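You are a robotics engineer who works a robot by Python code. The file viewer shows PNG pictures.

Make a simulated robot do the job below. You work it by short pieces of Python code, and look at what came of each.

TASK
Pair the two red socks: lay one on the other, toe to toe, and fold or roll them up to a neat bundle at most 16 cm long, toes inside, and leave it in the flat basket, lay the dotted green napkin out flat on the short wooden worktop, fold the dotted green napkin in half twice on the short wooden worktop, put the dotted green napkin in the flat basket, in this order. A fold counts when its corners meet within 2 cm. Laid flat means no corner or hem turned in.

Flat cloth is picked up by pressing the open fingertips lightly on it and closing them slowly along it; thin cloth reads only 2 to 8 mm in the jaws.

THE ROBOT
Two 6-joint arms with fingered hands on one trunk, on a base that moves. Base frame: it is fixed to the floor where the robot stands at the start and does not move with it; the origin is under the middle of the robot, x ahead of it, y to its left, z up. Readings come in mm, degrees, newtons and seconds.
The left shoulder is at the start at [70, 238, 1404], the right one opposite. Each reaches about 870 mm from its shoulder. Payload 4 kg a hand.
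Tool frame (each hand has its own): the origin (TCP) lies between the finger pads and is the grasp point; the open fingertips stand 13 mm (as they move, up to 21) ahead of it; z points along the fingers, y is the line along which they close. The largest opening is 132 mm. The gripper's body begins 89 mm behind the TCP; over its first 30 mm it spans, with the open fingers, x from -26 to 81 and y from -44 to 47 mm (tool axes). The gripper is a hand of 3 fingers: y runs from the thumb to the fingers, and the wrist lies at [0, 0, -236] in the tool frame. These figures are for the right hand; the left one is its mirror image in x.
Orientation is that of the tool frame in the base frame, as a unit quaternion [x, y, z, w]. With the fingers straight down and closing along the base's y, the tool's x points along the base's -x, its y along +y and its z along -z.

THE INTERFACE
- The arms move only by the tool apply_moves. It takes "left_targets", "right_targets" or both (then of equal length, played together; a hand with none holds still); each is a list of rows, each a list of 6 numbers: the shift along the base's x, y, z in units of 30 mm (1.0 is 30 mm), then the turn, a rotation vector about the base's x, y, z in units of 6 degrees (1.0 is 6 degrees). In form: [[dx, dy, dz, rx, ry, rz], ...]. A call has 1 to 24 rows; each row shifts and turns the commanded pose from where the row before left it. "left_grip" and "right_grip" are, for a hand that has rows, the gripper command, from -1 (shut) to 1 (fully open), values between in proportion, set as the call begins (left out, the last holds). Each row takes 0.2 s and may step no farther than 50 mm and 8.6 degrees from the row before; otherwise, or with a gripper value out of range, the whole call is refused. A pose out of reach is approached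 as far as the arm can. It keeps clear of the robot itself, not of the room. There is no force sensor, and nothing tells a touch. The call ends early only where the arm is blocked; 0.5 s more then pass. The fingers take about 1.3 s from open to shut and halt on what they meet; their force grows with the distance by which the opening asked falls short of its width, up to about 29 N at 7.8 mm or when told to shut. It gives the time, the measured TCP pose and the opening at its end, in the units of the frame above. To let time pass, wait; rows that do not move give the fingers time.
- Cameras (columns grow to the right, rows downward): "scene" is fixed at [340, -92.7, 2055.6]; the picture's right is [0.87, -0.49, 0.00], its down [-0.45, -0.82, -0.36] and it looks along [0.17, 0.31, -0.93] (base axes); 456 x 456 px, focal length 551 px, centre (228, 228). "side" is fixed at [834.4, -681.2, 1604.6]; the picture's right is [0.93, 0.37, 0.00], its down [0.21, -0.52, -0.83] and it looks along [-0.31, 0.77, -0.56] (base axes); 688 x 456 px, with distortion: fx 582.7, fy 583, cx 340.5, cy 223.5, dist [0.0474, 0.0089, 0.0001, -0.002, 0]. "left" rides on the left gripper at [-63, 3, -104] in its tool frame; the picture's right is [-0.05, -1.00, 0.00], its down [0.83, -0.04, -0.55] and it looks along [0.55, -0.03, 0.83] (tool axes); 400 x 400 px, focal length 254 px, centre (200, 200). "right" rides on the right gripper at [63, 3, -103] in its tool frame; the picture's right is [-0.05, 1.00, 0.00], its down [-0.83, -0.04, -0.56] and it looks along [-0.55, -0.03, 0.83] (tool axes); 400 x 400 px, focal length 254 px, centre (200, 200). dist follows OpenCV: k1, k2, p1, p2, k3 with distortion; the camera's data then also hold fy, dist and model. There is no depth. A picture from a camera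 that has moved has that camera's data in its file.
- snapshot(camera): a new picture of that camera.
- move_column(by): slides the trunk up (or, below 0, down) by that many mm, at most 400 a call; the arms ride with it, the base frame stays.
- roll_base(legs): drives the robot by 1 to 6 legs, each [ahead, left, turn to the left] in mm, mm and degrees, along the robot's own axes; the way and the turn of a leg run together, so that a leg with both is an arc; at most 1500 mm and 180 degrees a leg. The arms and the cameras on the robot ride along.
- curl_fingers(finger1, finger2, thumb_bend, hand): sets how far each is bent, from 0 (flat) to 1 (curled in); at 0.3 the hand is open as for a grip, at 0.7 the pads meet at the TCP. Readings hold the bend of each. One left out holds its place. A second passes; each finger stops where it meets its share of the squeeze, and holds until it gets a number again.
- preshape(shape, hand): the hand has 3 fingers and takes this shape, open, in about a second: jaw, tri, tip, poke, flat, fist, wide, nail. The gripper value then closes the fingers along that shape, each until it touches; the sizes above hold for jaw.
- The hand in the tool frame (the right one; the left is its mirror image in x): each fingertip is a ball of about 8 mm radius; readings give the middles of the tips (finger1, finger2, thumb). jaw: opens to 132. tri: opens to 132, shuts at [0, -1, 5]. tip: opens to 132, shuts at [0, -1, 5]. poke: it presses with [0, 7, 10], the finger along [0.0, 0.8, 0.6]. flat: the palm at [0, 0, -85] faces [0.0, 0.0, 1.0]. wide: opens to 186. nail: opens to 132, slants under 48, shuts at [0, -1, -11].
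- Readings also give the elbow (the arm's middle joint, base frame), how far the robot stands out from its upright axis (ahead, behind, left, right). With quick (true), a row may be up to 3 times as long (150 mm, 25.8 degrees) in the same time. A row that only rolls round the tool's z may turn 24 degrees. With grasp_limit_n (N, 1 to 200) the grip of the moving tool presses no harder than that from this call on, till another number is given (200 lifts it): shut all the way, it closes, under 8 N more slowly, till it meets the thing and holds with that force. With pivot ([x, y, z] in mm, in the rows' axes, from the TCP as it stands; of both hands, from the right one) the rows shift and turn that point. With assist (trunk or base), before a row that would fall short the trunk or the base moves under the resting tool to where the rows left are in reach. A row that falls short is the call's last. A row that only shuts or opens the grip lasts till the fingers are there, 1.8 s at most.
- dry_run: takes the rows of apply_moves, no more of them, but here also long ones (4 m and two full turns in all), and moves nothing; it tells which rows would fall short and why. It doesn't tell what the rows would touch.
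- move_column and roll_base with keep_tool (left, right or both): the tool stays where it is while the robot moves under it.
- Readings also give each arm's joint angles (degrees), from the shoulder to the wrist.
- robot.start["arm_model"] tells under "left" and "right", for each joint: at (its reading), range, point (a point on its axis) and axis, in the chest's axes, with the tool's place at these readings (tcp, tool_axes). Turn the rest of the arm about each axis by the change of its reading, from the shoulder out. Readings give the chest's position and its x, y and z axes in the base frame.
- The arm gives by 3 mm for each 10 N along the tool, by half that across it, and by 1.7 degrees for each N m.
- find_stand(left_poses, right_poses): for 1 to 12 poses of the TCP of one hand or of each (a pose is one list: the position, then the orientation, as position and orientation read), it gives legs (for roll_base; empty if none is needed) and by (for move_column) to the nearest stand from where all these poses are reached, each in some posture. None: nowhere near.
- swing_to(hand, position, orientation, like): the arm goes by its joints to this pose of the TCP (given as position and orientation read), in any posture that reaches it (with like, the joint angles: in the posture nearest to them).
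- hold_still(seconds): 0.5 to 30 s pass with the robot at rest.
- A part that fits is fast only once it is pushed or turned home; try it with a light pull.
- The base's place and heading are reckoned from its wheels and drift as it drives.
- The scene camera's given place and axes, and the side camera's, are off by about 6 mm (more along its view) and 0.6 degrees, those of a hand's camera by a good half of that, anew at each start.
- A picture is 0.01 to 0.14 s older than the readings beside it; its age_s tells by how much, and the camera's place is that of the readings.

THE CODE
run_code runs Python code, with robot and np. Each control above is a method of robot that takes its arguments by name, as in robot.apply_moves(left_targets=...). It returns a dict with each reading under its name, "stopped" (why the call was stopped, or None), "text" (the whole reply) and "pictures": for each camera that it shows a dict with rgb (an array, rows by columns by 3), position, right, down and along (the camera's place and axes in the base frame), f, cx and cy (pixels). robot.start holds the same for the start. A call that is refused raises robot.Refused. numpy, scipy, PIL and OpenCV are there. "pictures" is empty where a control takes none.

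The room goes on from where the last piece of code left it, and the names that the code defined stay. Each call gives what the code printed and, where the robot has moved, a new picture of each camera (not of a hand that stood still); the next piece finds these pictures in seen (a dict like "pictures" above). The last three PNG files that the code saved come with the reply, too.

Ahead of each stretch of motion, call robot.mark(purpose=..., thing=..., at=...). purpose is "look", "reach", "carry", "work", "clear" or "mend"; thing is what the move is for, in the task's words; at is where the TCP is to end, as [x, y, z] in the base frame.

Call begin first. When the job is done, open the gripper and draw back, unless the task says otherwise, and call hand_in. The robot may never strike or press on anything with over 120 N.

Request:
begin()

```text
The code runs in /workdir/runs/start0.
clock: 0.0
left_position: [412.1, 435.7, 1144.3]
left_orientation: [0.0, 1.0, 0.0, -0.001]
left_grip_width: 131.9
left_shape: jaw
left_bend: [0.3, 0.3, 0.3]
left_fingertips: [[-12.7, 74.6, 4.9], [12.5, 74.0, 4.9], [-0.2, -75.2, 3.9]]
left_joint angles: [-18.0, 113.0, 0.0, 114.9, -76.8, 64.0, -64.4]
left_elbow: [138.6, 532.1, 1512.3]
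right_position: [410.3, -360.7, 1159.9]
right_orientation: [0.0, 1.0, 0.0, -0.001]
right_grip_width: 132.0
right_shape: jaw
right_bend: [0.3, 0.3, 0.3]
right_fingertips: [[11.9, 73.7, 5.0], [-11.9, 74.4, 5.2], [-0.1, -74.9, 3.7]]
right_joint angles: [-23.4, 136.0, 0.0, 122.1, -61.4, 46.5, 120.5]
right_elbow: [187.0, -458.4, 1606.1]
trunk travel left (down, up): [-850.0, 90.0]
robot x, y, heading: [0.3, 0.5, -0.1]
stands out: [498.0, 235.0, 609.0, 538.0]
chest position: [3.3, 0.3, 1404.0]
chest axes: [[1.0, 0.0, -0.002], [0.0, 1.0, -0.0003], [0.002, 0.0003, 1.0]]
at 0 s; pictures: scene, right, left, side
```

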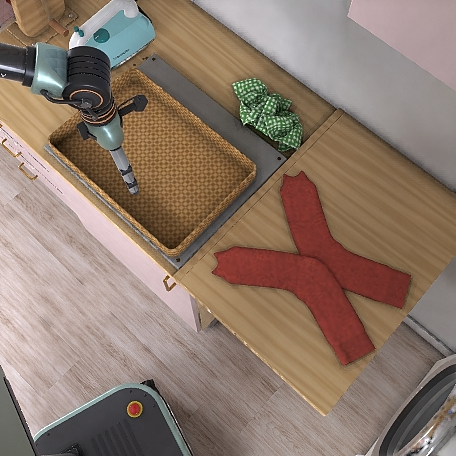

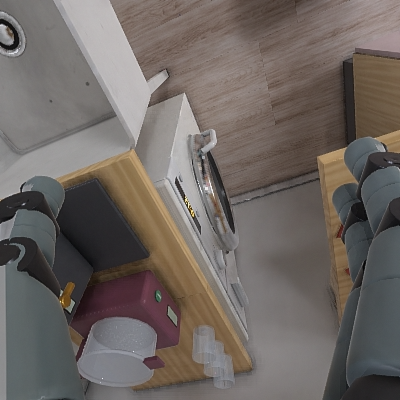

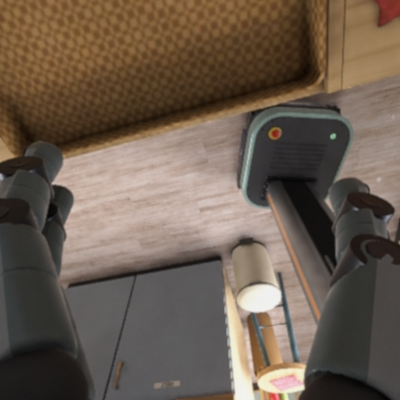

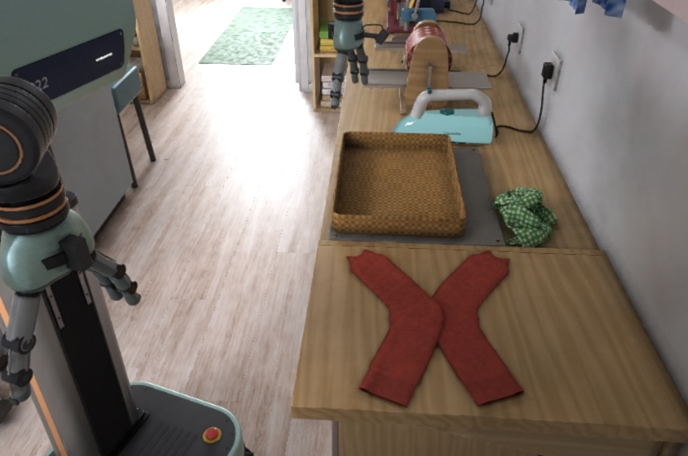

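```python
import numpy as np, cv2
from PIL import Image
print(robot.start.keys())
P=robot.start['pictures']
for k,v in P.items():
    print(k,{a:(b if a!='rgb' else b.shape) for a,b in v.items()})
print(robot.start['arm_model'])
def up(img,name,s=2,box=None):
    if box: img=img[box[1]:box[3],box[0]:box[2]]
    Image.fromarray(img).resize((int(img.shape[1]*s),int(img.shape[0]*s)),Image.BICUBIC).save(name)
up(P['scene']['rgb'],'scene.png',2.5)
up(P['side']['rgb'],'side.png',2)
```

```text
dict_keys(['stopped', 'text', 'clock', 'left_position', 'left_orientation', 'left_grip_width', 'left_shape', 'left_bend', 'left_fingertips', 'left_joint angles', 'left_elbow', 'right_position', 'right_orientation', 'right_grip_width', 'right_shape', 'right_bend', 'right_fingertips', 'right_joint angles', 'right_elbow', 'trunk travel left (down, up)', 'robot x, y, heading', 'stands out', 'chest position', 'chest axes', 'pictures', 'arm_model'])
scene {'position': array([ 340. ,  -92.7, 2055.6]), 'right': array([ 0.8735, -0.4869,  0.    ]), 'down': array([-0.4549, -0.816 , -0.3567]), 'along': array([ 0.1737,  0.3115, -0.9342]), 'f': 550.9, 'cx': 228.0, 'cy': 228.0, 'age_s': 0.02, 'rgb': (456, 456, 3)}
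right {'position': array([ 346.8, -357.8, 1265. ]), 'right': array([0.0545, 0.9985, 0.0012]), 'down': array([ 0.8303, -0.046 ,  0.5554]), 'along': array([ 0.5545, -0.0292, -0.8316]), 'f': 254.4, 'cx': 200.0, 'cy': 200.0, 'age_s': 0.039, 'rgb': (400, 400, 3)}
left {'position': array([ 473.9,  439.9, 1247.9]), 'right': array([ 5.230e-02, -9.987e-01,  1.000e-04]), 'down': array([-0.8295, -0.0434,  0.5569]), 'along': array([-0.5561, -0.0292, -0.8306]), 'f': 254.4, 'cx': 200.0, 'cy': 200.0, 'age_s': 0.024, 'rgb': (400, 400, 3)}
side {'position': array([ 834.4, -681.2, 1604.6]), 'right': array([0.9294, 0.369 , 0.    ]), 'down': array([ 0.2054, -0.5173, -0.8308]), 'along': array([-0.3065,  0.7722, -0.5566]), 'f': 582.7, 'cx': 340.5, 'cy': 223.5, 'fy': 583.0, 'dist': array([ 0.0474,  0.0089,  0.0001, -0.002 ,  0.    ]), 'model': 'radial', 'age_s': 0.026, 'rgb': (456, 688, 3)}
{'left': {'at': [-18.05, 112.98, 0.0, 114.93, -76.79, 64.01, -64.42], 'range': [[-66.0, 170.0], [-23.0, 147.0], [0.0, 0.0], [2.0, 144.0], [-164.0, 164.0], [-115.0, 115.0], [-172.0, 172.0]], 'point': [[67.1, 167.4, 0.6], [67.1, 237.2, 0.6], [78.7, 325.8, 36.4], [134.1, 532.3, 110.6], [231.4, 518.1, 72.8], [405.6, 434.9, -20.7], [405.7, 434.9, -75.7]], 'axis': [[0.0, -1.0, -0.0003], [0.9514, 0.0001, -0.3078], [0.0, 0.0, 0.0], [-0.2834, 0.3907, -0.8758], [-0.8121, 0.388, 0.4358], [0.4318, 0.902, 0.0017], [-0.0031, -0.0004, 1.0]], 'slides': [False, False, False, False, False, False, False], 'tcp': [406.3, 435.0, -257.0], 'tool_axes': [[-1.0, 0.0, -0.0031], [0.0, 1.0, 0.0004], [0.0031, 0.0004, -1.0]]}, 'right': {'at': [-23.4, 135.98, 0.0, 122.11, -61.36, 46.52, 120.52], 'range': [[-66.0, 170.0], [-23.0, 147.0], [0.0, 0.0], [2.0, 144.0], [-164.0, 164.0], [-115.0, 115.0], [-172.0, 172.0]], 'point': [[67.1, -168.3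, 0.5], [67.1, -238.1, 0.5], [94.5, -304.9, 64.0], [185.7, -460.9, 200.3], [270.8, -441.2, 141.6], [405.3, -361.9, -5.5], [405.5, -361.9, -60.5]], 'axis': [[0.0, -1.0, -0.0003], [-0.9186, -0.0001, 0.3952], [0.0, 0.0, 0.0], [0.2746, 0.7189, 0.6386], [0.6271, 0.3695, -0.6857], [-0.5081, 0.8613, -0.0005], [0.003, 0.0012, -1.0]], 'slides': [False, False, False, False, False, False, False], 'tcp': [406.0, -361.7, -241.9], 'tool_axes': [[-1.0, -0.0004, -0.003], [-0.0004, 1.0, 0.0012], [0.003, 0.0012, -1.0]]}}
at 0 s; pictures: scene.png, side.png
```

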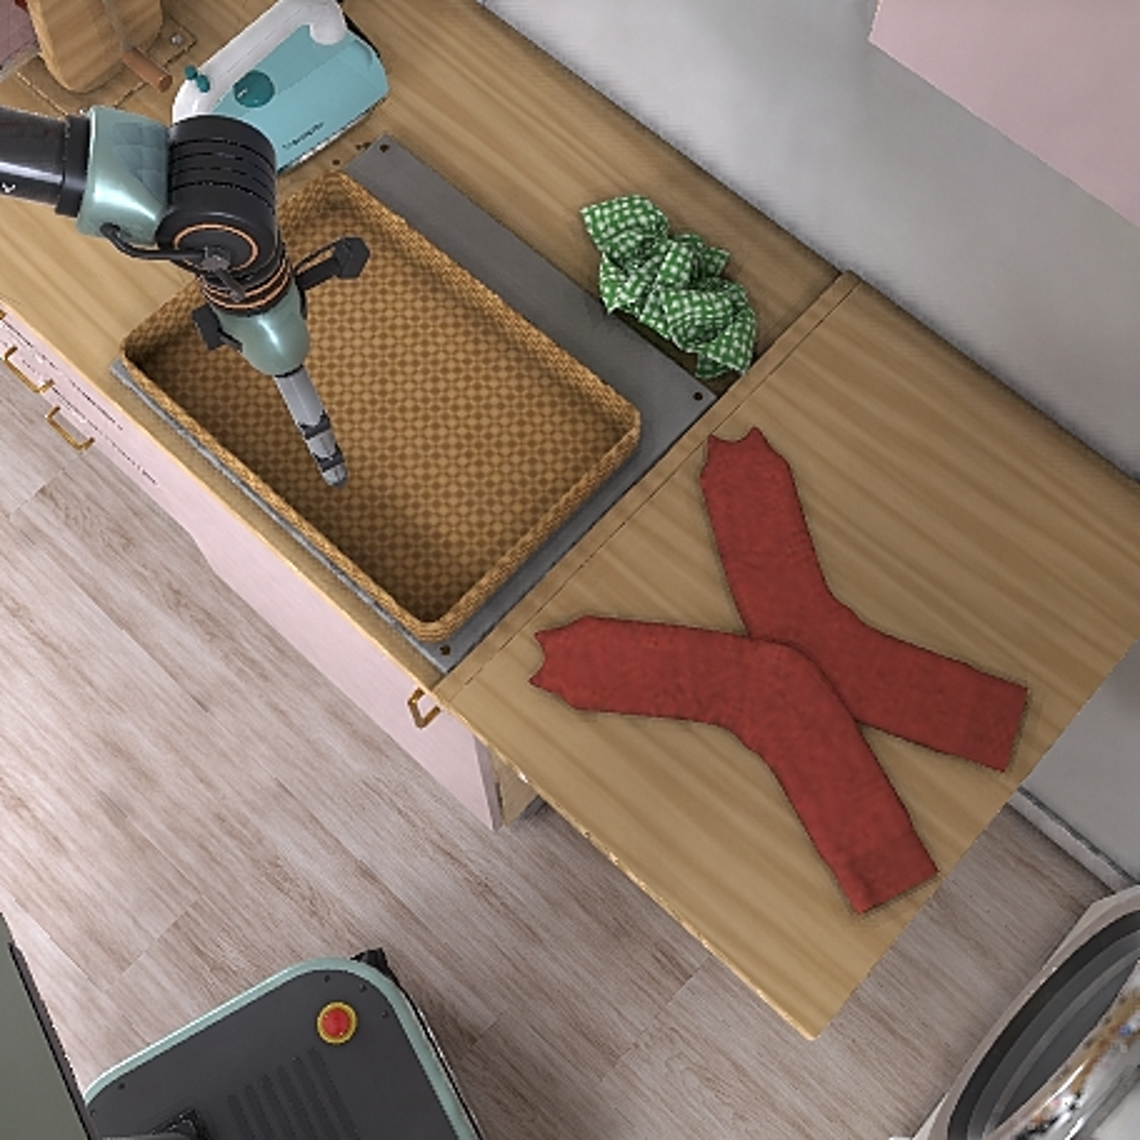

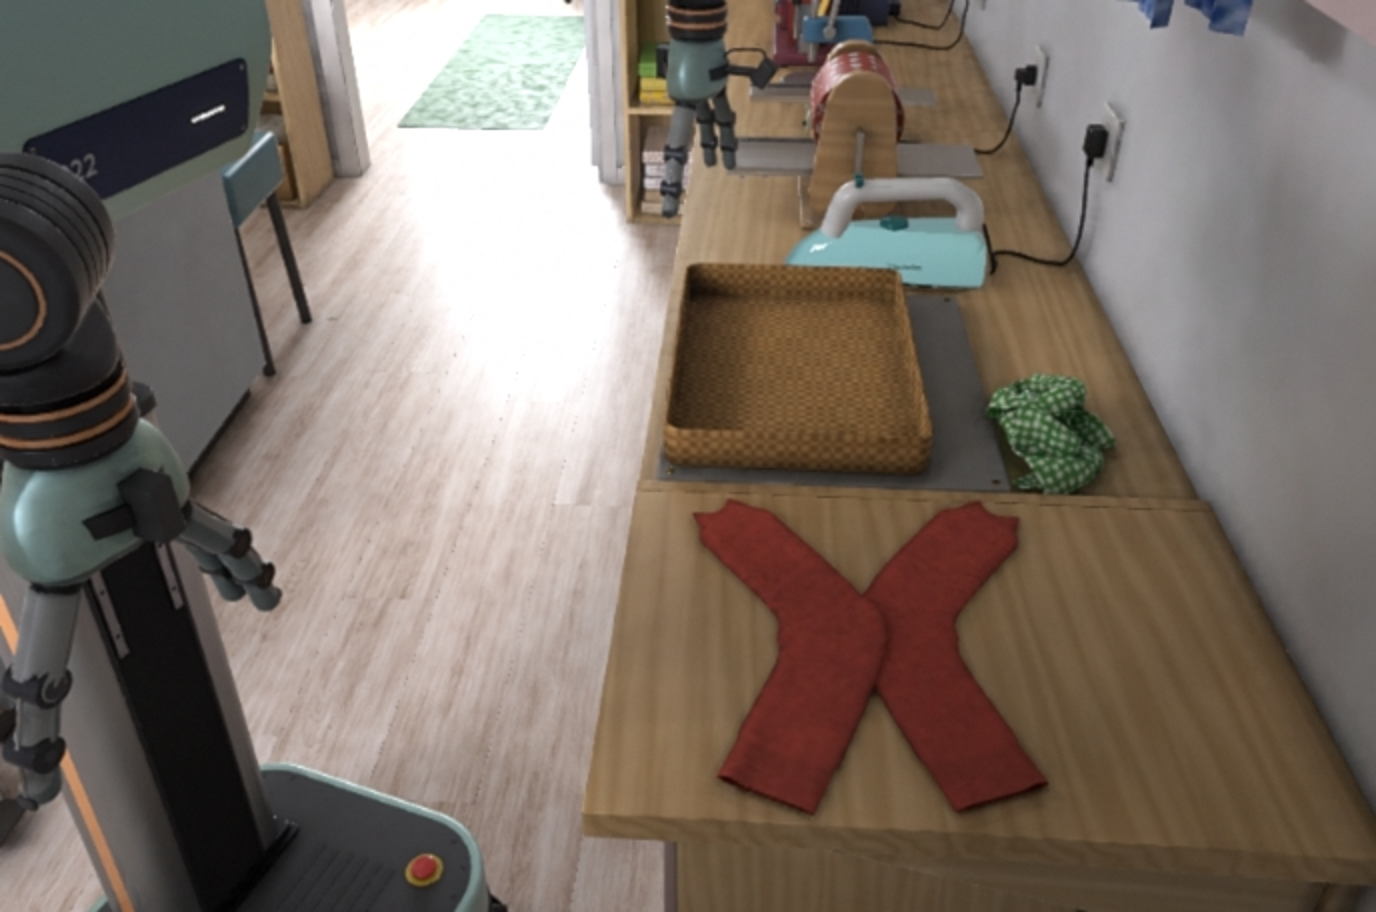

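```python
def ray(c,u,v):
    x=(u-c['cx'])/c['f']; y=(v-c['cy'])/c.get('fy',c['f'])
    if 'dist' in c:
        K=np.array([[c['f'],0,c['cx']],[0,c['fy'],c['cy']],[0,0,1]])
        x,y=cv2.undistortPoints(np.array([[[u,v]]],float),K,np.array(c['dist']))[0,0]
    d=np.array(c['along'])+x*np.array(c['right'])+y*np.array(c['down'])
    return np.array(c['position'],float),d/np.linalg.norm(d)
def tri(*obs):
    A=np.zeros((3,3));b=np.zeros(3);R=[]
    for c,u,v in obs:
        o,d=ray(c,u,v);M=np.eye(3)-np.outer(d,d);A+=M;b+=M@o;R.append((o,M))
    p=np.linalg.solve(A,b)
    return p,[round(float(np.linalg.norm(M@(p-o))),1) for o,M in R]
def onz(c,u,v,z):
    o,d=ray(c,u,v);return o+d*(z-o[2])/d[2]
def proj(c,p):
    p=np.atleast_2d(np.array(p,float))-np.array(c['position'])
    x=p@np.array(c['right'])/(p@np.array(c['along']));y=p@np.array(c['down'])/(p@np.array(c['along']))
    if 'dist' in c:
        k1,k2,p1,p2,k3=c['dist'];r2=x*x+y*y;k=1+k1*r2+k2*r2*r2+k3*r2**3
        x,y=x*k+2*p1*x*y+p2*(r2+2*x*x),y*k+p1*(r2+2*y*y)+2*p2*x*y
    return np.stack([c['cx']+c['f']*x,c['cy']+c.get('fy',c['f'])*y],-1)
np.set_printoptions(precision=1,suppress=True,linewidth=150)
S,D=P['scene'],P['side']
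pts={'nr':((815,1038),(584,815)),'fl':((850,270),(1210,501)),'nl':((432,690),(638,482)),
'At1':((535,634),(727,500)),'At2':((529,681),(694,515)),'Ac1':((937,874),(815,812)),'Ac2':((862,912),(720,777)),
'Bt1':((712,435),(979,502)),'Bt2':((755,427),(1019,518)),'Bc1':((1028,688),(1047,784)),'Bc2':((1004,770),(958,810)),
'screw1':((698,397),(996,482)),'screw2':((445,650),(671,470)),'screw3':((385,148),(947,300)),
'bask_nr':((432,636),(672,434)),'bask_fr':((637,420),(925,436)),'bask_fl':((337,175),(897,271)),'bask_nl':((125,350),(690,267)),
'thumbL':((337,479),(670,210)),'estop':((337,1022),(424,868))}
for k,(a,b) in pts.items():
    print(k,*tri((S,a[0]/2.5-.5+.2,a[1]/2.5-.5+.2),(D,b[0]/2-.25,b[1]/2-.25)))
```

```text
nr [ 539.9 -150.5  854.5] [1.8, 1.8]
fl [978.7 458.1 858.4] [8.6, 8.6]
nl [401.1 269.5 858.5] [4.4, 4.4]
At1 [506.2 268.8 863.1] [3.4, 3.4]
At2 [481.2 233.6 860.6] [4.2, 4.2]
Ac1 [705.7 -87.5 859.7] [5.0, 5.0]
Ac2 [628.4 -84.1 863.7] [2.3, 2.3]
Bt1 [754.9 364.5 861.4] [5.7, 5.7]
Bt2 [797.4 352.6 860. ] [6.8, 6.8]
Bc1 [870.5   8.5 860.1] [3.7, 3.7]
Bc2 [809.1 -41.9 857.8] [4.3, 4.3]
screw1 [765.1 406.8 861.9] [6.6, 6.6]
screw2 [428.9 295.8 864.3] [5.1, 5.1]
screw3 [630.1 819.7 863.8] [8.1, 8.1]
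bask_nr [424.7 301.  906.7] [8.4, 8.4]
bask_fr [685.1 393.  911.2] [6.0, 6.0]
bask_fl [562.8 775.4 915.4] [9.5, 9.5]
bask_nl [297.2 691.  914.8] [5.1, 5.1]
thumbL [ 401.3  362.7 1138.4] [6.0, 6.0]
estop [129.4 130.3 232.9] [4.9, 4.9]
at 0 s; pictures: none, as the robot has not moved
```

```python
up(P['right']['rgb'],'r.png',2.5)
up(P['left']['rgb'],'l.png',2.5)
a=Image.fromarray(P['scene']['rgb'][60:170,215:325]).resize((880,880),Image.LANCZOS)
b=Image.fromarray(P['side']['rgb'][165:265,475:575]).resize((880,880),Image.LANCZOS)
im=Image.new('RGB',(1760,880));im.paste(a,(0,0));im.paste(b,(880,0));im.save('nap.png')
```

```text
at 0 s; pictures: r.png, l.png, nap.png
```

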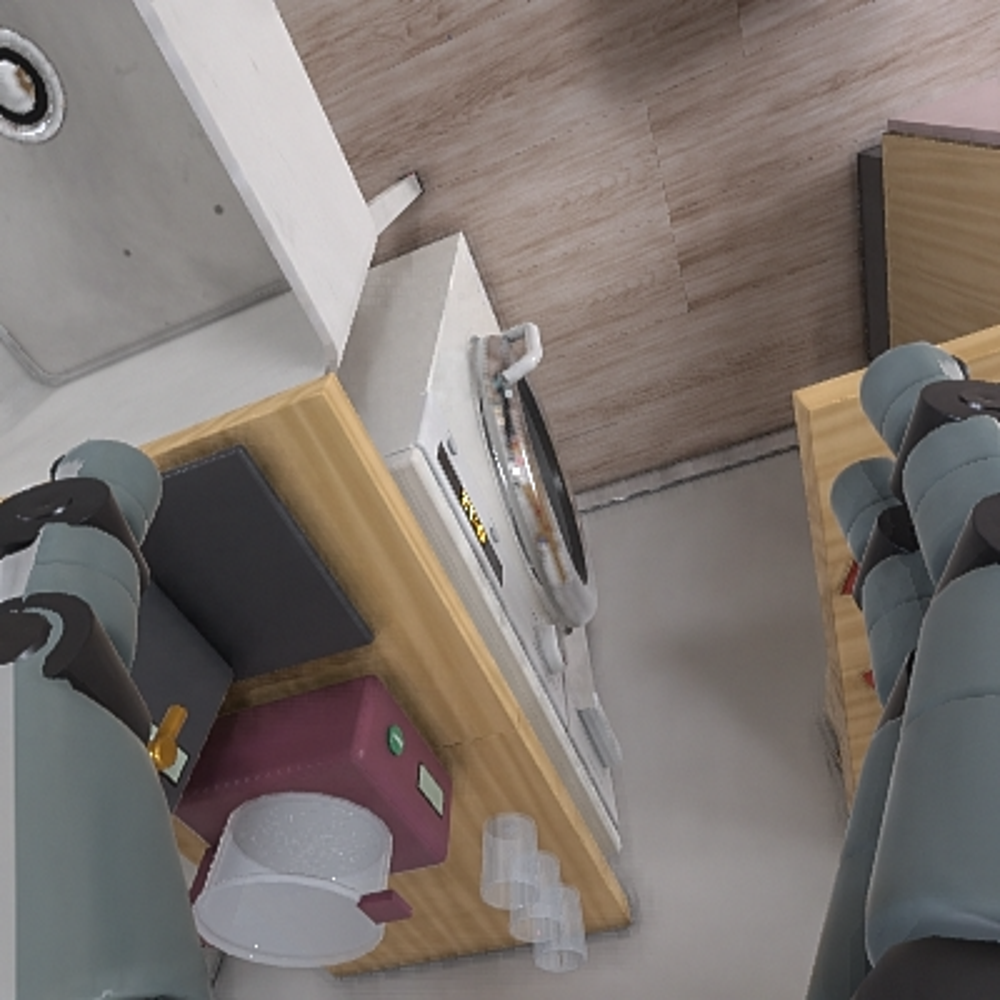

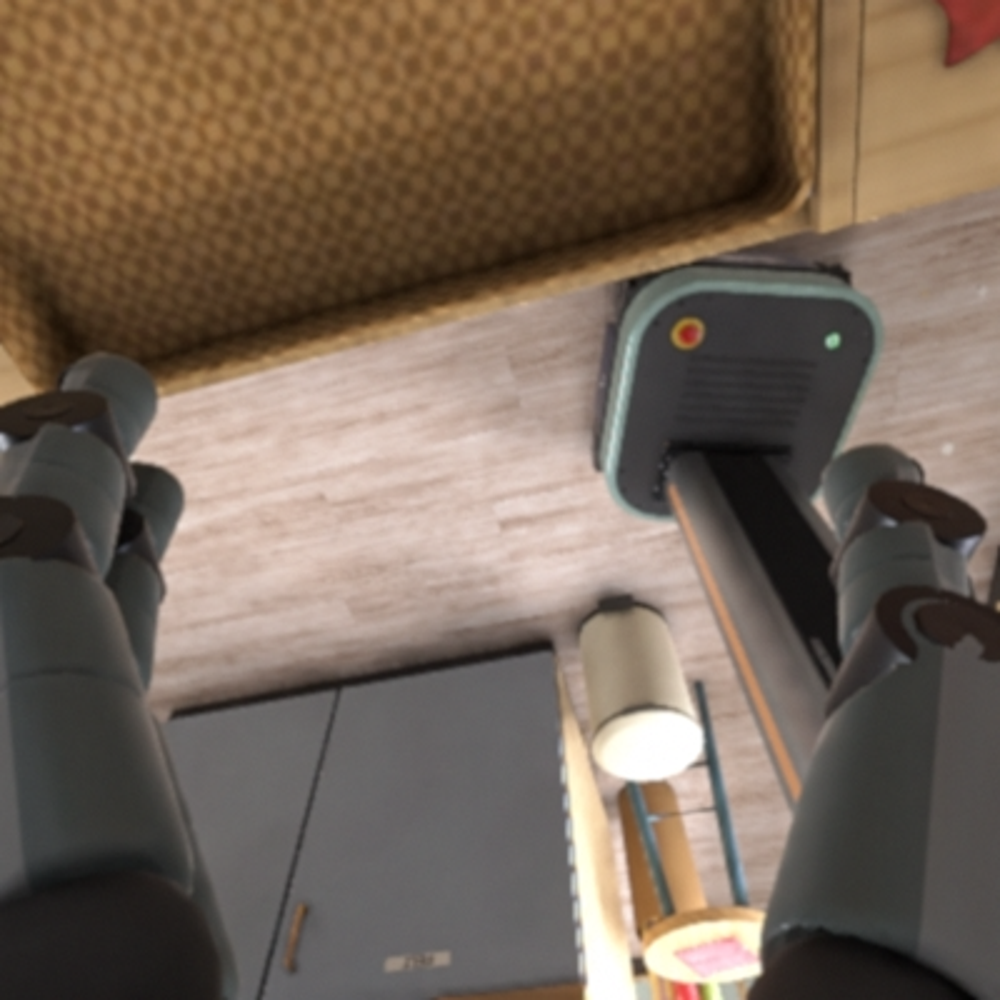

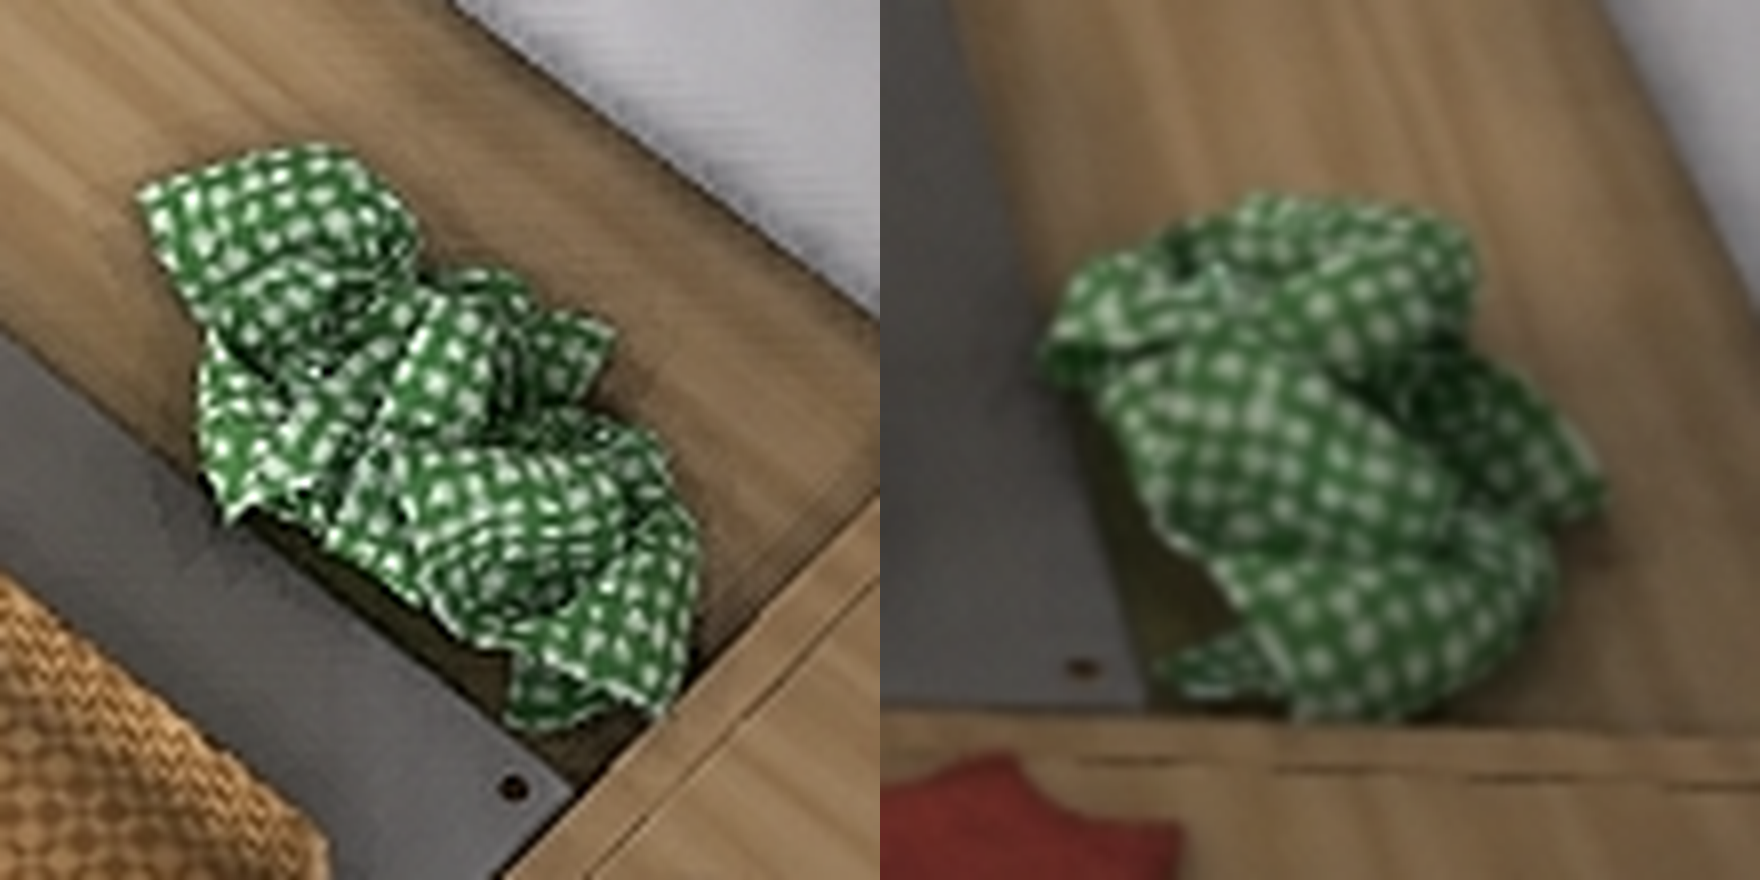

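```python
from scipy.spatial.transform import Rotation as Rot
from PIL import ImageDraw
def tips(r,h):
    R=Rot.from_quat(r[h+'_orientation']);return np.array(r[h+'_position'])+R.apply(np.array(r[h+'_fingertips']))
def sheet(items,name,half=14,s=10,cols=5):
    n=len(items);W=2*half*s
    im=Image.new('RGB',(cols*(W+4),((n+cols-1)//cols)*(W+4)))
    for i,(lab,c,u,v) in enumerate(items):
        M=np.array([[1/s,0,u-half+0.5/s],[0,1/s,v-half+0.5/s]])
        t=cv2.warpAffine(c['rgb'],M,(W,W),flags=cv2.INTER_CUBIC|cv2.WARP_INVERSE_MAP)
        t=Image.fromarray(t);d=ImageDraw.Draw(t);m=W/2
        for a in [(m-12,m,m-4,m),(m+4,m,m+12,m),(m,m-12,m,m-4),(m,m+4,m,m+12)]: d.line(a,fill=(0,255,255))
        d.text((3,3),f'{lab} {u:.1f},{v:.1f}',fill=(255,255,0))
        im.paste(t,((i%cols)*(W+4),(i//cols)*(W+4)))
    im.save(name)
r0=robot.start
it=[]
for h in ['left','right']:
    for j,t in enumerate(tips(r0,h)):
        for cn in ['scene','side']:
            u,v=proj(P[cn],t)[0]
            if 0<u<P[cn]['rgb'].shape[1] and 0<v<456: it.append((f'{cn} {h}{j}',P[cn],u,v))
sheet(it,'a.png')
it=[]
for k in ['nr','fl','At1','At2','Ac1','Ac2','Bt1','Bt2','Bc1','Bc2','screw1','screw2','screw3','estop']:
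    a,b=pts[k]
    it.append((k,S,a[0]/2.5-.3,a[1]/2.5-.3));it.append((k,D,b[0]/2-.25,b[1]/2-.25))
it+= [('nr',P['right'],794/2.5-.3,392/2.5-.3),('At2',P['left'],947/2.5-.3,66/2.5-.3),('estop',P['left'],688/2.5-.3,333/2.5-.3)]
sheet(it,'b.png',half=10,s=10,cols=8)
```

```text
at 0 s; pictures: a.png, b.png
```

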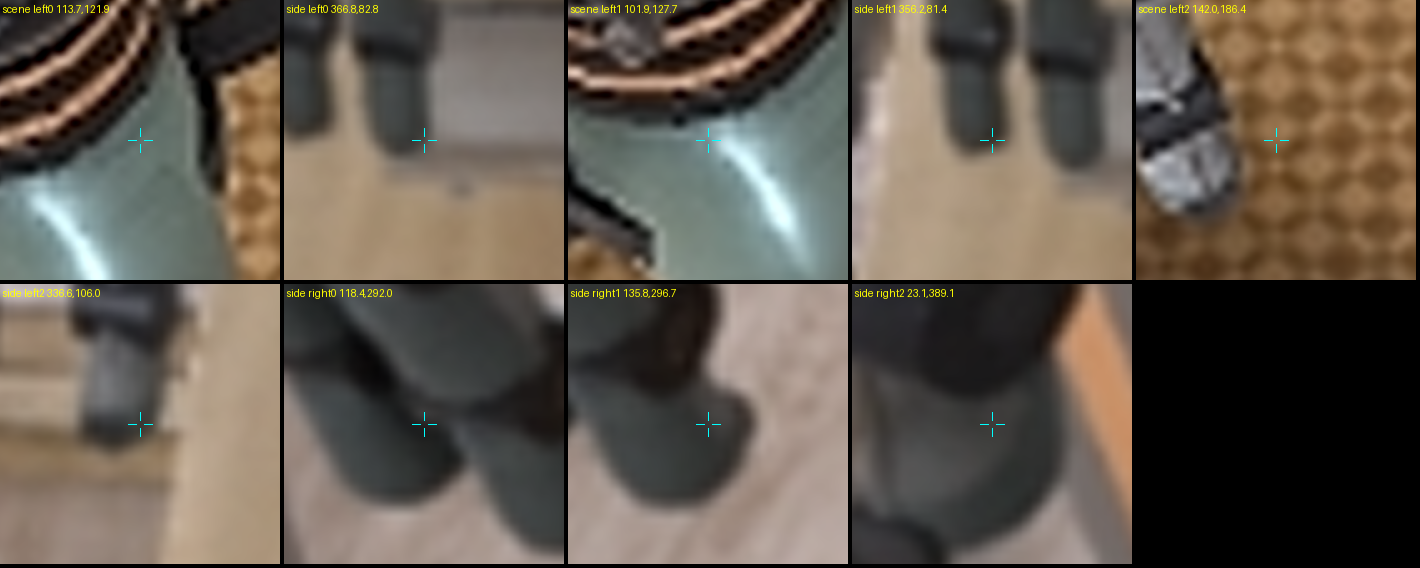

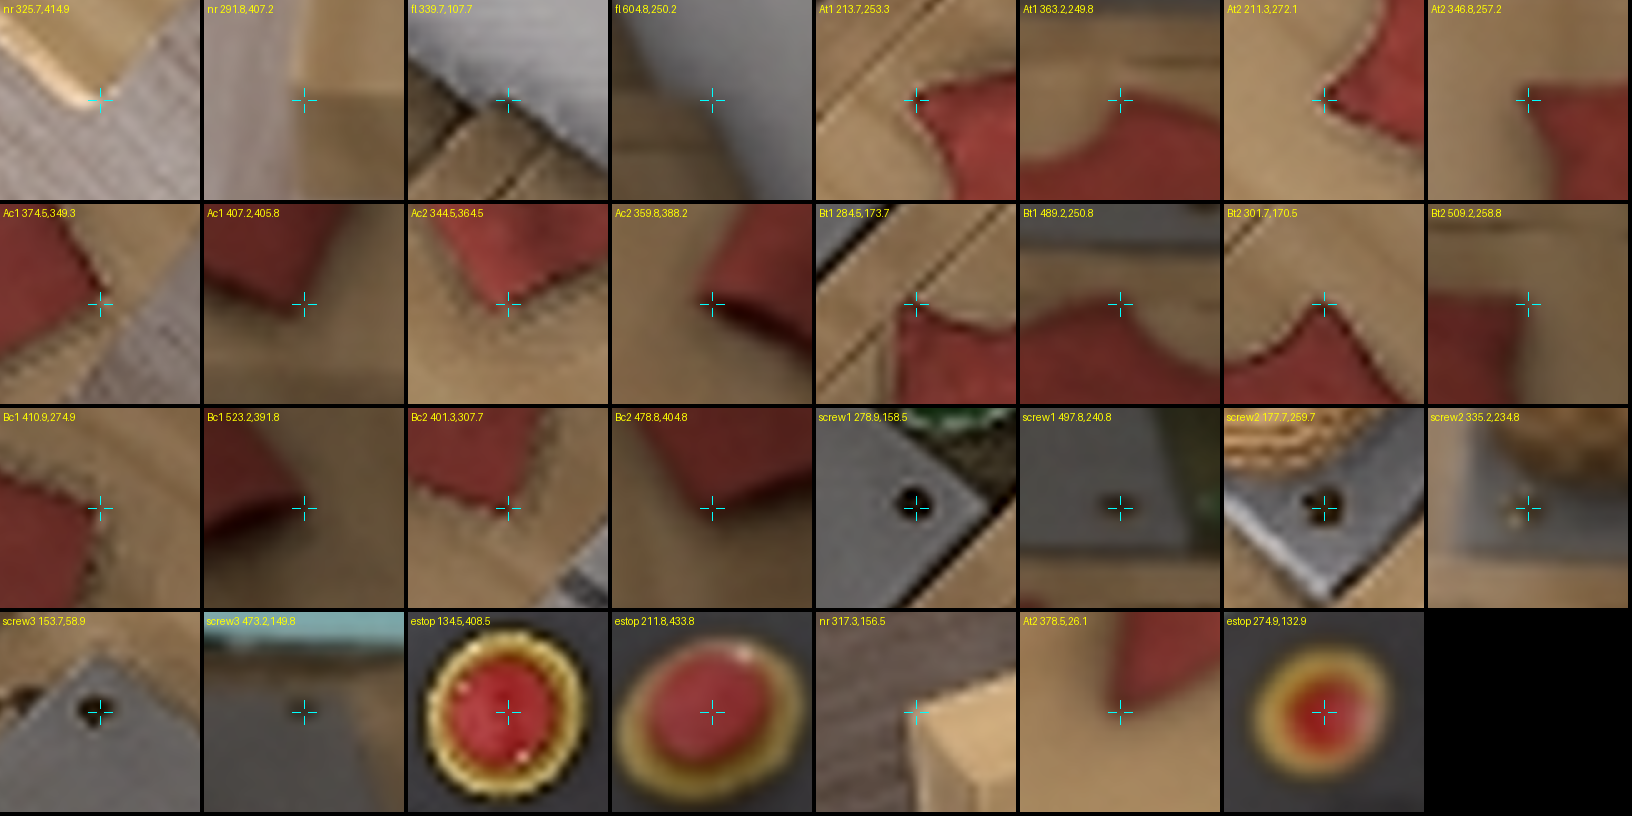

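```python
from scipy.optimize import least_squares
def corr(c,x):
    # x: 3 shift (camera axes, mm), 3 rotvec (camera axes, deg)
    B=np.stack([c['right'],c['down'],c['along']],1);U,_,Vt=np.linalg.svd(B);B=U@Vt
    B2=B@Rot.from_rotvec(np.radians(x[3:])).as_matrix()
    d=dict(c);d['position']=np.array(c['position'])+B@x[:3];d['right'],d['down'],d['along']=B2.T;return d
tl,tr=tips(r0,'left'),tips(r0,'right')
known=[(P['side'],'side',tl[0],(364.2,81.3)),(P['side'],'side',tl[1],(354.6,79.8)),(P['side'],'side',tl[2],(334,105.3)),(S,'scene',tl[2],(134.2,190.3)),
 (D,'side',tr[0],(115.8,293.5)),(D,'side',tr[1],(132.3,298.5))]
land={'nr':[(S,'scene',(325.2,414.9)),(D,'side',(291.5,406.7)),(P['right'],'right',(317,156.5))],
'At1':[(S,'scene',(213.5,252.8)),(D,'side',(363,249))],
'At2':[(S,'scene',(211,272.1)),(D,'side',(346.3,256)),(P['left'],'left',(377.7,26.5))],
'Ac1':[(S,'scene',(374.8,348.8)),(D,'side',(406.4,406.6))],
'Ac2':[(S,'scene',(343.8,365.2)),(D,'side',(358.5,387.2))],
'Bt1':[(S,'scene',(283.3,173.7)),(D,'side',(489.2,250.2))],
'Bt2':[(S,'scene',(301.7,170.3)),(D,'side',(509.2,258))],
'Bc1':[(S,'scene',(410.9,274.9)),(D,'side',(523.2,391.2))],
'Bc2':[(S,'scene',(401,308.2)),(D,'side',(478.4,406))],
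's1':[(S,'scene',(278.5,158)),(D,'side',(497.6,240.5))],
's2':[(S,'scene',(177.6,259.5)),(D,'side',(334.9,234.8))],
's3':[(S,'scene',(153,58.7)),(D,'side',(473,149.7))],
'es':[(S,'scene',(134,408.7)),(D,'side',(211.6,433.3)),(P['left'],'left',(275.1,133))]}
names=['scene','side','left','right']
def ba(known,land):
    L=list(land);x0=np.concatenate([np.zeros(24)]+[tri(*[(c,*uv) for c,n,uv in land[k]])[0] for k in L])
    def f(x):
        X={n:x[6*i:6*i+6] for i,n in enumerate(names)};r=[]
        for n in names:
            s=1 if n in('scene','side') else .6
            r+=list(X[n]/(s*np.array([4,4,7,.45,.45,.45])))
        for c,n,p,uv in known: r+=list((proj(corr(c,X[n]),p)[0]-uv)/1.0)
        for i,k in enumerate(L):
            for c,n,uv in land[k]: r+=list((proj(corr(c,X[n]),x[24+3*i:27+3*i])[0]-uv)/.6)
        return np.array(r)
    s=least_squares(f,x0);x=s.x
    print('cost',s.cost)
    return {n:x[6*i:6*i+6] for i,n in enumerate(names)},{k:x[24+3*i:27+3*i] for i,k in enumerate(L)}
CX,LM=ba(known,land)
with np.printoptions(precision=2): print(CX)
for k,v in LM.items(): print(k,v)
def cam(n,pics=None): return corr((pics or seen)[n],CX[n])
Sc,Dc=cam('scene',P),cam('side',P)
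for nm,c,px in [('front',Sc,[(815/2.5,1036/2.5),(700/2.5,937/2.5),(445/2.5,702/2.5),(432/2.5,690/2.5)]),('right',Sc,[(1000/2.5,812/2.5),(1138/2.5,640/2.5)]),('back',Sc,[(850/2.5,270/2.5),(1138/2.5,487/2.5)])]:
    print(nm,[onz(c,u-.3,v-.3,860) for u,v in px])
```

```text
cost 15.457821773862184
{'scene': array([ 1.95, -1.7 , -3.56,  0.12,  0.6 ,  0.53]), 'side': array([ 1.02, -1.25,  3.67, -0.14,  0.1 ,  0.34]), 'left': array([-1.22, -1.17, -2.34, -0.14, -0.11, -0.09]), 'right': array([ 4.17,  4.08, -4.01, -0.38,  0.47,  0.25])}
nr [ 545.2 -155.5  864.5]
At1 [515.7 261.5 872.1]
At2 [489.7 225.3 871.9]
Ac1 [711.2 -95.9 871. ]
Ac2 [632.2 -91.8 876.7]
Bt1 [762.2 355.2 869.3]
Bt2 [805.  340.4 871.1]
Bc1 [873.6  -2.9 874.4]
Bc2 [813.2 -52.3 868.4]
s1 [773.6 396.5 869.9]
s2 [439.1 289.3 870.6]
s3 [642.4 809.9 868.5]
es [142.9 124.3 251.6]
front [array([ 548.4, -155. ,  860. ]), array([507.7, -40.1, 860. ]), array([416.8, 248.8, 860. ]), array([411.9, 264.5, 860. ])]
right [array([792. , -80.3, 860. ]), array([996.4, -14.7, 860. ])]
back [array([989. , 446.3, 860. ]), array([1092.9,  107.7,  860. ])]
at 0 s; pictures: none, as the robot has not moved
```

```python
TH=np.radians(17.6);U=np.array([np.cos(TH),np.sin(TH),0]);V=np.array([-np.sin(TH),np.cos(TH),0]);O=np.array([547.,-155,0])
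def toW(p): p=np.array(p,float)-O;return np.stack([p@U,p@V,p[...,2]],-1)
def toB(w): w=np.array(w,float);return O+w[...,0:1]*U+w[...,1:2]*V+w[...,2:3]*np.array([0,0,1.])
ZT=865
def ortho(c,z,u0,u1,v0,v1,s=1.5,grid=50,name=None):
    # picture: up = +u, left = +v
    W=int((v1-v0)*s);H=int((u1-u0)*s)
    vv,uu=np.meshgrid(v1-(np.arange(W)+.5)/s,u1-(np.arange(H)+.5)/s)
    p=toB(np.stack([uu,vv,np.full_like(uu,z)],-1)).reshape(-1,3)
    px=proj(c,p);px[((p-c['position'])@c['along'])<1]=-100
    px=px.reshape(H,W,2).astype(np.float32)
    im=Image.fromarray(cv2.remap(c['rgb'],px[...,0],px[...,1],cv2.INTER_CUBIC))
    d=ImageDraw.Draw(im,'RGBA')
    if grid:
        for u in range(int(np.ceil(u0/grid))*grid,int(u1)+1,grid):
            y=(u1-u)*s;d.line((0,y,W,y),fill=(0,255,255,60));d.text((2,y-11),str(u),fill=(255,255,0))
        for v in range(int(np.ceil(v0/grid))*grid,int(v1)+1,grid):
            x=(v1-v)*s;d.line((x,0,x,H),fill=(0,255,255,60));d.text((x+2,2),str(v),fill=(255,255,0))
    if name: im.save(name)
    return im
ortho(Sc,ZT+3,-50,650,-50,950,1.5,name='o.png')
print('robot',toW([0,0,0]))
Rc,Lc=cam('right',P),cam('left',P)
print('base outline',[onz(Sc,u/2.5,v/2.5,230) for u,v in [(85,1090),(300,962),(370,965),(420,1020),(480,1138)]])
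print('wheel',onz(Sc,380/2.5,950/2.5,80))
print('base L',[onz(Lc,u/2.5,v/2.5,230) for u,v in [(690,268),(850,290),(885,330),(620,330),(605,480),(660,518)]])
print('cab low corner',toW(tri((Sc,497/2.5,828/2.5),(Rc,888/2.5,124/2.5))[0]),tri((Sc,497/2.5,828/2.5),(Rc,888/2.5,124/2.5))[1])
print('sink corner',[toW(onz(Rc,330/2.5,372/2.5,z)) for z in (865,900)], 'counter end',[toW(onz(Rc,630/2.5,922/2.5,z)) for z in (865,900)])
print('sink foot',toW(onz(Rc,418/2.5,180/2.5,0)),'washer',toW(onz(Rc,462/2.5,235/2.5,0)), 'sink edge',toW(onz(Rc,135/2.5,0,880)))
print('upper cab',[toW(onz(Sc,872/2.5,40/2.5,z)) for z in (1300,1400,1500,1600)])
print('upper cab',[toW(onz(Sc,1138/2.5,222/2.5,z)) for z in (1300,1400,1500,1600)])
print('upper cab side',[toW(onz(Dc,1300/2,0,z)) for z in (1300,1400,1500)],[toW(onz(Dc,1375/2,35/2,z)) for z in (1300,1400,1500)])
print('blue',[toW(onz(Dc,1160/2,26/2,z)) for z in (1200,1300,1400)],[toW(onz(Dc,1240/2,34/2,z)) for z in (1200,1300,1400)])
print('cams',toW(Sc['position']),toW(Dc['position']))
```

```text
robot [-474.5  313.1    0. ]
base outline [array([-164.2,  209.2,  230. ]), array([133.8, 215.1, 230. ]), array([209.9, 167.2, 230. ]), array([234.3,  75.9, 230. ]), array([234.2, -83. , 230. ])]
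wheel [220.2 199.6  80. ]
base L [array([238.9, 136.2, 230. ]), array([ 219. , -123.2,  230. ]), array([ 158.7, -203.5,  230. ]), array([135.6, 229. , 230. ]), array([-153.8,  211.6,  230. ]), array([-235.8,   90.8,  230. ])]
cab low corner [ 28.7 424.1 129.3] [5.6, 5.6]
sink corner [array([-130.1, -292.7,  865. ]), array([-140.4, -278.6,  900. ])] counter end [array([ 745.1, -304.7,  865. ]), array([ 659.2, -289.6,  900. ])]
sink foot [-142.7 -313.     0. ] washer [ -28.6 -274.9    0. ] sink edge [-336.1 -280.3  880. ]
upper cab [array([ 474.1,  427. , 1300. ]), array([ 388.4,  386.6, 1400. ]), array([ 302.7,  346.3, 1500. ]), array([ 217.,  306., 1600.])]
upper cab [array([ 474.5,  205.9, 1300. ]), array([ 388.8,  194.7, 1400. ]), array([ 303. ,  183.5, 1500. ]), array([ 217.2,  172.3, 1600. ])]
upper cab side [array([ 666.8,  724.2, 1300. ]), array([ 485.2,  293.1, 1400. ]), array([ 303.7, -138. , 1500. ])] [array([ 685.4,  589. , 1300. ]), array([ 497.7,  202.4, 1400. ]), array([ 310. , -184.2, 1500. ])]
blue [array([ 629.1, 1022. , 1200. ]), array([ 501.9,  623.9, 1300. ]), array([ 374.6,  225.8, 1400. ])] [array([ 716.,  983., 1200.]), array([ 567.2,  594.6, 1300. ]), array([ 418.5,  206.2, 1400. ])]
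cams [-176.9  120.8 2059.5] [ 115.6 -584.7 1603.6]
at 0 s; pictures: o.png
```

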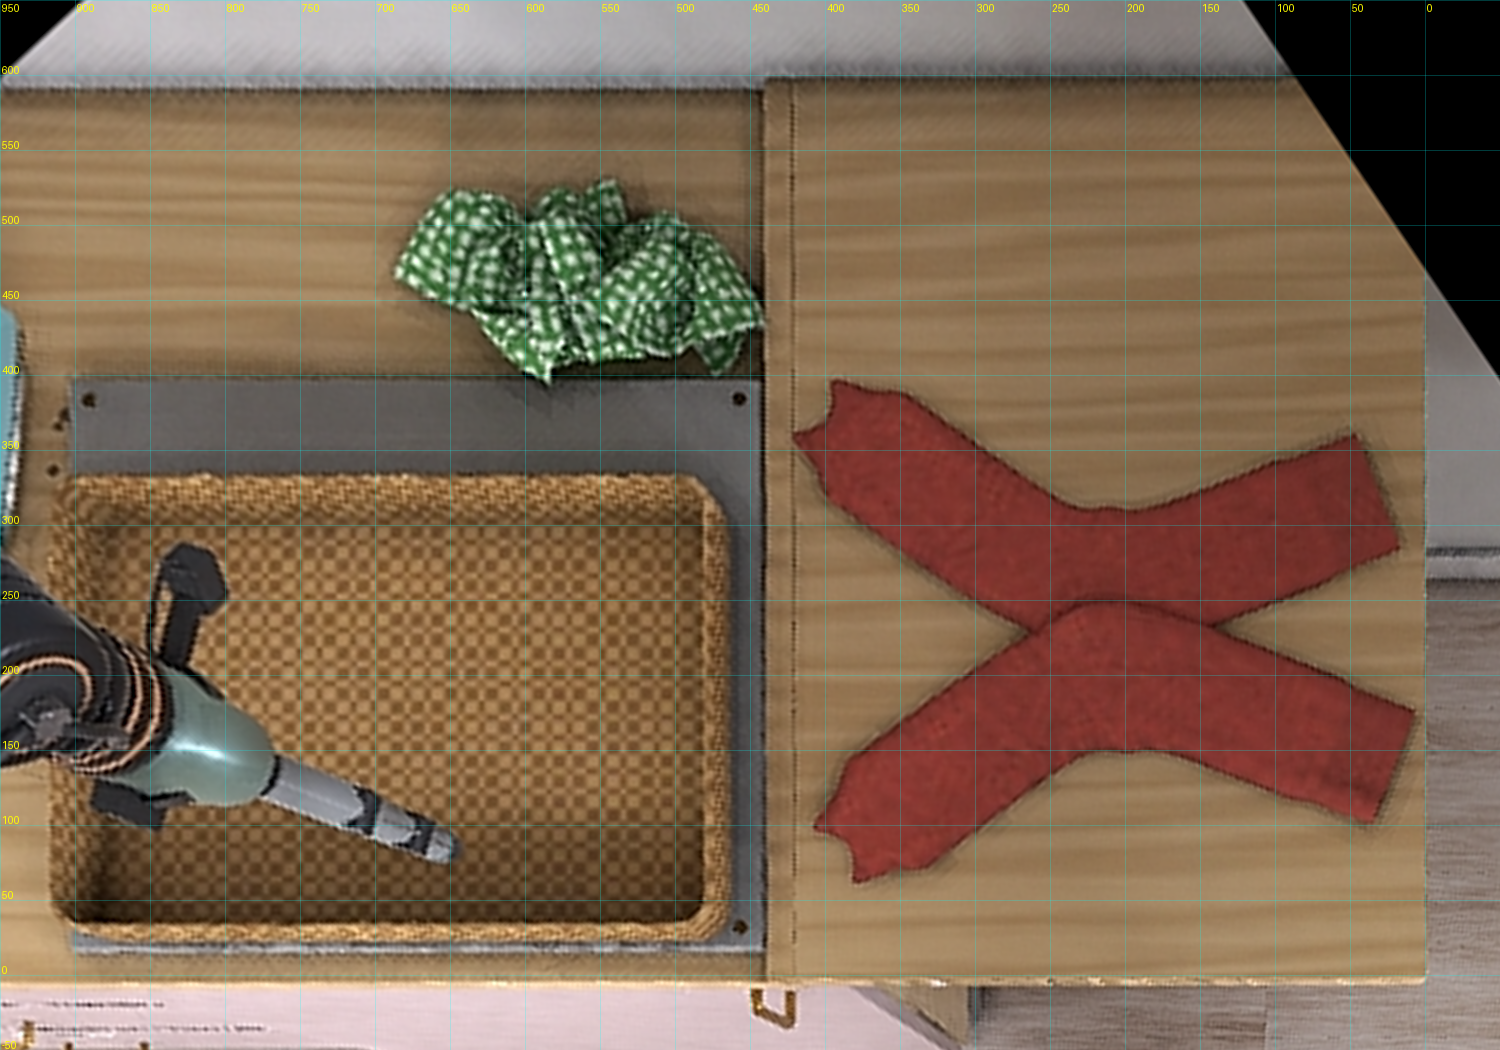

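```python
AM=robot.start['arm_model']
def fk(h,q):
    m=AM[h];R=np.eye(3);t=np.zeros(3);pts_=[]
    for i in range(7):
        a=np.array(m['axis'][i]);p=np.array(m['point'][i]);pts_.append(R@p+t)
        if np.linalg.norm(a)<.5: continue
        Ri=Rot.from_rotvec(a/np.linalg.norm(a)*np.radians(q[i]-m['at'][i])).as_matrix()
        t=R@(p-Ri@p)+t;R=R@Ri
    T=np.array(m['tool_axes']).T;U_,_,Vt=np.linalg.svd(T)
    return R@np.array(m['tcp'])+t,R@U_@Vt,np.array(pts_)
R0=Rot.from_quat([0,1,0,0])
def ori(psi,tu=0,tv=0):
    # in worktop axes; tu: fingers lean toward +u (deg), tv: toward +v
    return Rot.from_rotvec(np.radians([tv,-tu,0]))*Rot.from_euler('z',psi,degrees=True)*R0
RW=Rot.from_euler('z',TH)
def ik(h,w,R,stand,q0=None):
    p=np.array(w,float)-np.array(stand,float);idx=[0,1,3,4,5,6]
    rg=np.array(AM[h]['range'])[idx];q0=np.array(AM[h]['at'] if q0 is None else q0,float)
    def f(x):
        q=np.zeros(7);q[idx]=x;a,B,_=fk(h,q)
        return np.r_[a-p,200*Rot.from_matrix(B@R.as_matrix().T).as_rotvec()]
    s=least_squares(f,np.clip(q0[idx],rg[:,0]+1,rg[:,1]-1),bounds=(rg[:,0],rg[:,1]))
    q=np.zeros(7);q[idx]=s.x
    return q,np.linalg.norm(s.fun),fk(h,q)[2][3]+stand
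qL=[-18,113,0,115,-77,64,26];qR=[-23,136,0,122,-61,46,30]
tests=[('left',(75,340,880),ori(90)),('right',(110,55,880),ori(90)),('left',(390,350,885),ori(90)),('right',(355,65,885),ori(90)),
('left',(231,350,1080),ori(90)),('right',(231,65,1080),ori(90)),('left',(470,600,900),ori(90,20)),('left',(470,680,880),ori(90,30)),('left',(150,600,900),ori(90)),
('left',(120,390,1300),ori(90,30)),('right',(120,50,1300),ori(90,30)),('left',(40,390,880),ori(90)),('right',(40,50,880),ori(90)),('left',(420,390,880),ori(90)),('right',(420,50,880),ori(90)),('right',(378,400,880),ori(90,15,15))]
for stand in [(-250,230,1404),(-250,230,1300),(-250,230,1230)]:
    print(stand)
    for h,w,R in tests:
        q,e,el=ik(h,w,R,stand,qL if h=='left' else qR);print(' ',h,w,q.round(0),round(e,1),el.round(0))
```

```text
(-250, 230, 1404)
  left (75, 340, 880) [ -15.   -4.    0.  113. -164.   99.    1.] 75.9 [-237.  444. 1088.]
  right (110, 55, 880) [-66. 147.   0. 126. -23. -13.  -8.] 130.7 [  75. -183. 1487.]
  left (390, 350, 885) [-66. 147.   0. 104. -93. -23.  63.] 266.7 [  75.  642. 1487.]
  right (355, 65, 885) [-66. 147.   0. 104. -94. -18.  64.] 223.2 [  75. -183. 1487.]
  left (231, 350, 1080) [ -41.  147.    0.  129. -115.   -6.   92.] 151.6 [  16.  642. 1588.]
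  right (231, 65, 1080) [-41. 147.   0. 126.   4.   5. -28.] 124.2 [  16. -183. 1588.]
  left (470, 600, 900) [-66. 147.   0.  87. -95. -10.  63.] 171.1 [  75.  642. 1487.]
  left (470, 680, 880) [-66. 147.   0.  85. -53.  -5.  20.] 173.2 [  75.  642. 1487.]
  left (150, 600, 900) [  -3.   28.    0.  102. -152.   98.    5.] 0.0 [-166.  616. 1120.]
  left (120, 390, 1300) [  9. 147.   0. 144. -36.  26.  24.] 83.7 [-198.  642. 1675.]
  right (120, 50, 1300) [ 10. 147.   0. 144. -41.  28.  28.] 71.9 [-202. -183. 1674.]
  left (40, 390, 880) [ -22.    2.    0.  120. -164.   98.    3.] 55.6 [-275.  476. 1096.]
  right (40, 50, 880) [ -66.  147.    0.  131. -164.   12.  135.] 121.6 [  75. -183. 1487.]
  left (420, 390, 880) [-66. 147.   0.  99. -99. -21.  69.] 261.3 [  75.  642. 1487.]
  right (420, 50, 880) [ -66.  147.    0.   98. -101.  -19.   71.] 250.6 [  75. -183. 1487.]
  right (378, 400, 880) [-66. 147.   0. 120. -80. -42.  43.] 441.6 [  75. -183. 1487.]
(-250, 230, 1300)
  left (75, 340, 880) [-60. 147.   0. 140. -23. -21.  -7.] 128.1 [  65.  642. 1410.]
  right (110, 55, 880) [-57. 147.   0. 134.  -7. -14. -22.] 94.6 [  59. -183. 1421.]
  left (390, 350, 885) [ -58.  147.    0.  106. -102.  -21.   75.] 235.3 [  61.  642. 1417.]
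  right (355, 65, 885) [ -58.  147.    0.  106. -109.  -17.   81.] 191.4 [  61. -183. 1417.]
  left (231, 350, 1080) [-24. 147.   0. 131.  -4.  14. -13.] 144.8 [ -46.  642. 1534.]
  right (231, 65, 1080) [-24. 147.   0. 128. -19.  18.   1.] 118.3 [ -47. -183. 1534.]
  left (470, 600, 900) [ -66.  147.    0.   80. -120.  -16.   88.] 114.6 [  75.  642. 1383.]
  left (470, 680, 880) [ -66.  147.    0.   79. -106.   -8.   74.] 93.8 [  75.  642. 1383.]
  left (150, 600, 900) [-54. 142.   0. 115. -76.  22.  43.] 0.0 [  39.  663. 1426.]
  left (120, 390, 1300) [ 30. 147.   0. 144. -27.  36.  21.] 81.2 [-292.  642. 1548.]
  right (120, 50, 1300) [ 31. 147.   0. 144. -31.  38.  25.] 69.0 [-295. -183. 1546.]
  left (40, 390, 880) [ -56.  147.    0.  141. -164.   16.  138.] 91.0 [  57.  642. 1426.]
  right (40, 50, 880) [ -57.  147.    0.  141. -164.   18.  137.] 76.8 [  59. -183. 1421.]
  left (420, 390, 880) [ -60.  147.    0.  100. -110.  -22.   82.] 227.8 [  66.  642. 1408.]
  right (420, 50, 880) [ -61.  147.    0.   98. -114.  -22.   86.] 216.5 [  67. -183. 1405.]
  right (378, 400, 880) [-57. 147.   0. 125. -80. -41.  46.] 408.8 [  59. -183. 1422.]
(-250, 230, 1230)
  left (75, 340, 880) [-46. 147.   0. 144.  -6. -10. -18.] 117.1 [  31.  642. 1396.]
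  right (110, 55, 880) [ -43.  147.    0.  140. -140.   10.  117.] 83.3 [  23. -183. 1406.]
  left (390, 350, 885) [ -50.  147.    0.  110. -115.  -19.   90.] 221.4 [  41.  642. 1382.]
  right (355, 65, 885) [-49. 147.   0. 110.  50.  15. -76.] 178.2 [  39. -183. 1384.]
  left (231, 350, 1080) [-13. 147.   0. 131.  -8.  23.  -4.] 146.0 [ -92.  642. 1485.]
  right (231, 65, 1080) [-14. 147.   0. 127. -17.  28.   3.] 120.2 [ -91. -183. 1485.]
  left (470, 600, 900) [ -61.  147.    0.   78. -138.  -19.  108.] 98.6 [  67.  642. 1335.]
  left (470, 680, 880) [ -66.  147.    0.   72. -133.  -14.  102.] 54.3 [  75.  642. 1313.]
  left (150, 600, 900) [-39. 136.   0. 120. -73.  35.  38.] 0.0 [ -16.  692. 1390.]
  left (120, 390, 1300) [ 38. 147.   0. 140. -21.  42.  17.] 93.7 [-325.  642. 1461.]
  right (120, 50, 1300) [ 38. 147.   0. 138. -24.  45.  19.] 82.5 [-324. -183. 1461.]
  left (40, 390, 880) [ -46.  147.    0.  144. -143.   11.  120.] 79.9 [  31.  642. 1397.]
  right (40, 50, 880) [ -45.  147.    0.  144. -133.   13.  110.] 67.2 [  29. -183. 1399.]
  left (420, 390, 880) [ -52.  147.    0.  103. -123.  -20.   97.] 213.5 [  48.  642. 1372.]
  right (420, 50, 880) [-53. 147.   0. 101.  52.  20. -78.] 202.5 [  49. -183. 1370.]
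  right (378, 400, 880) [-50. 147.   0. 128. -81. -39.  50.] 391.7 [  41. -183. 1382.]
at 0 s; pictures: none, as the robot has not moved
```

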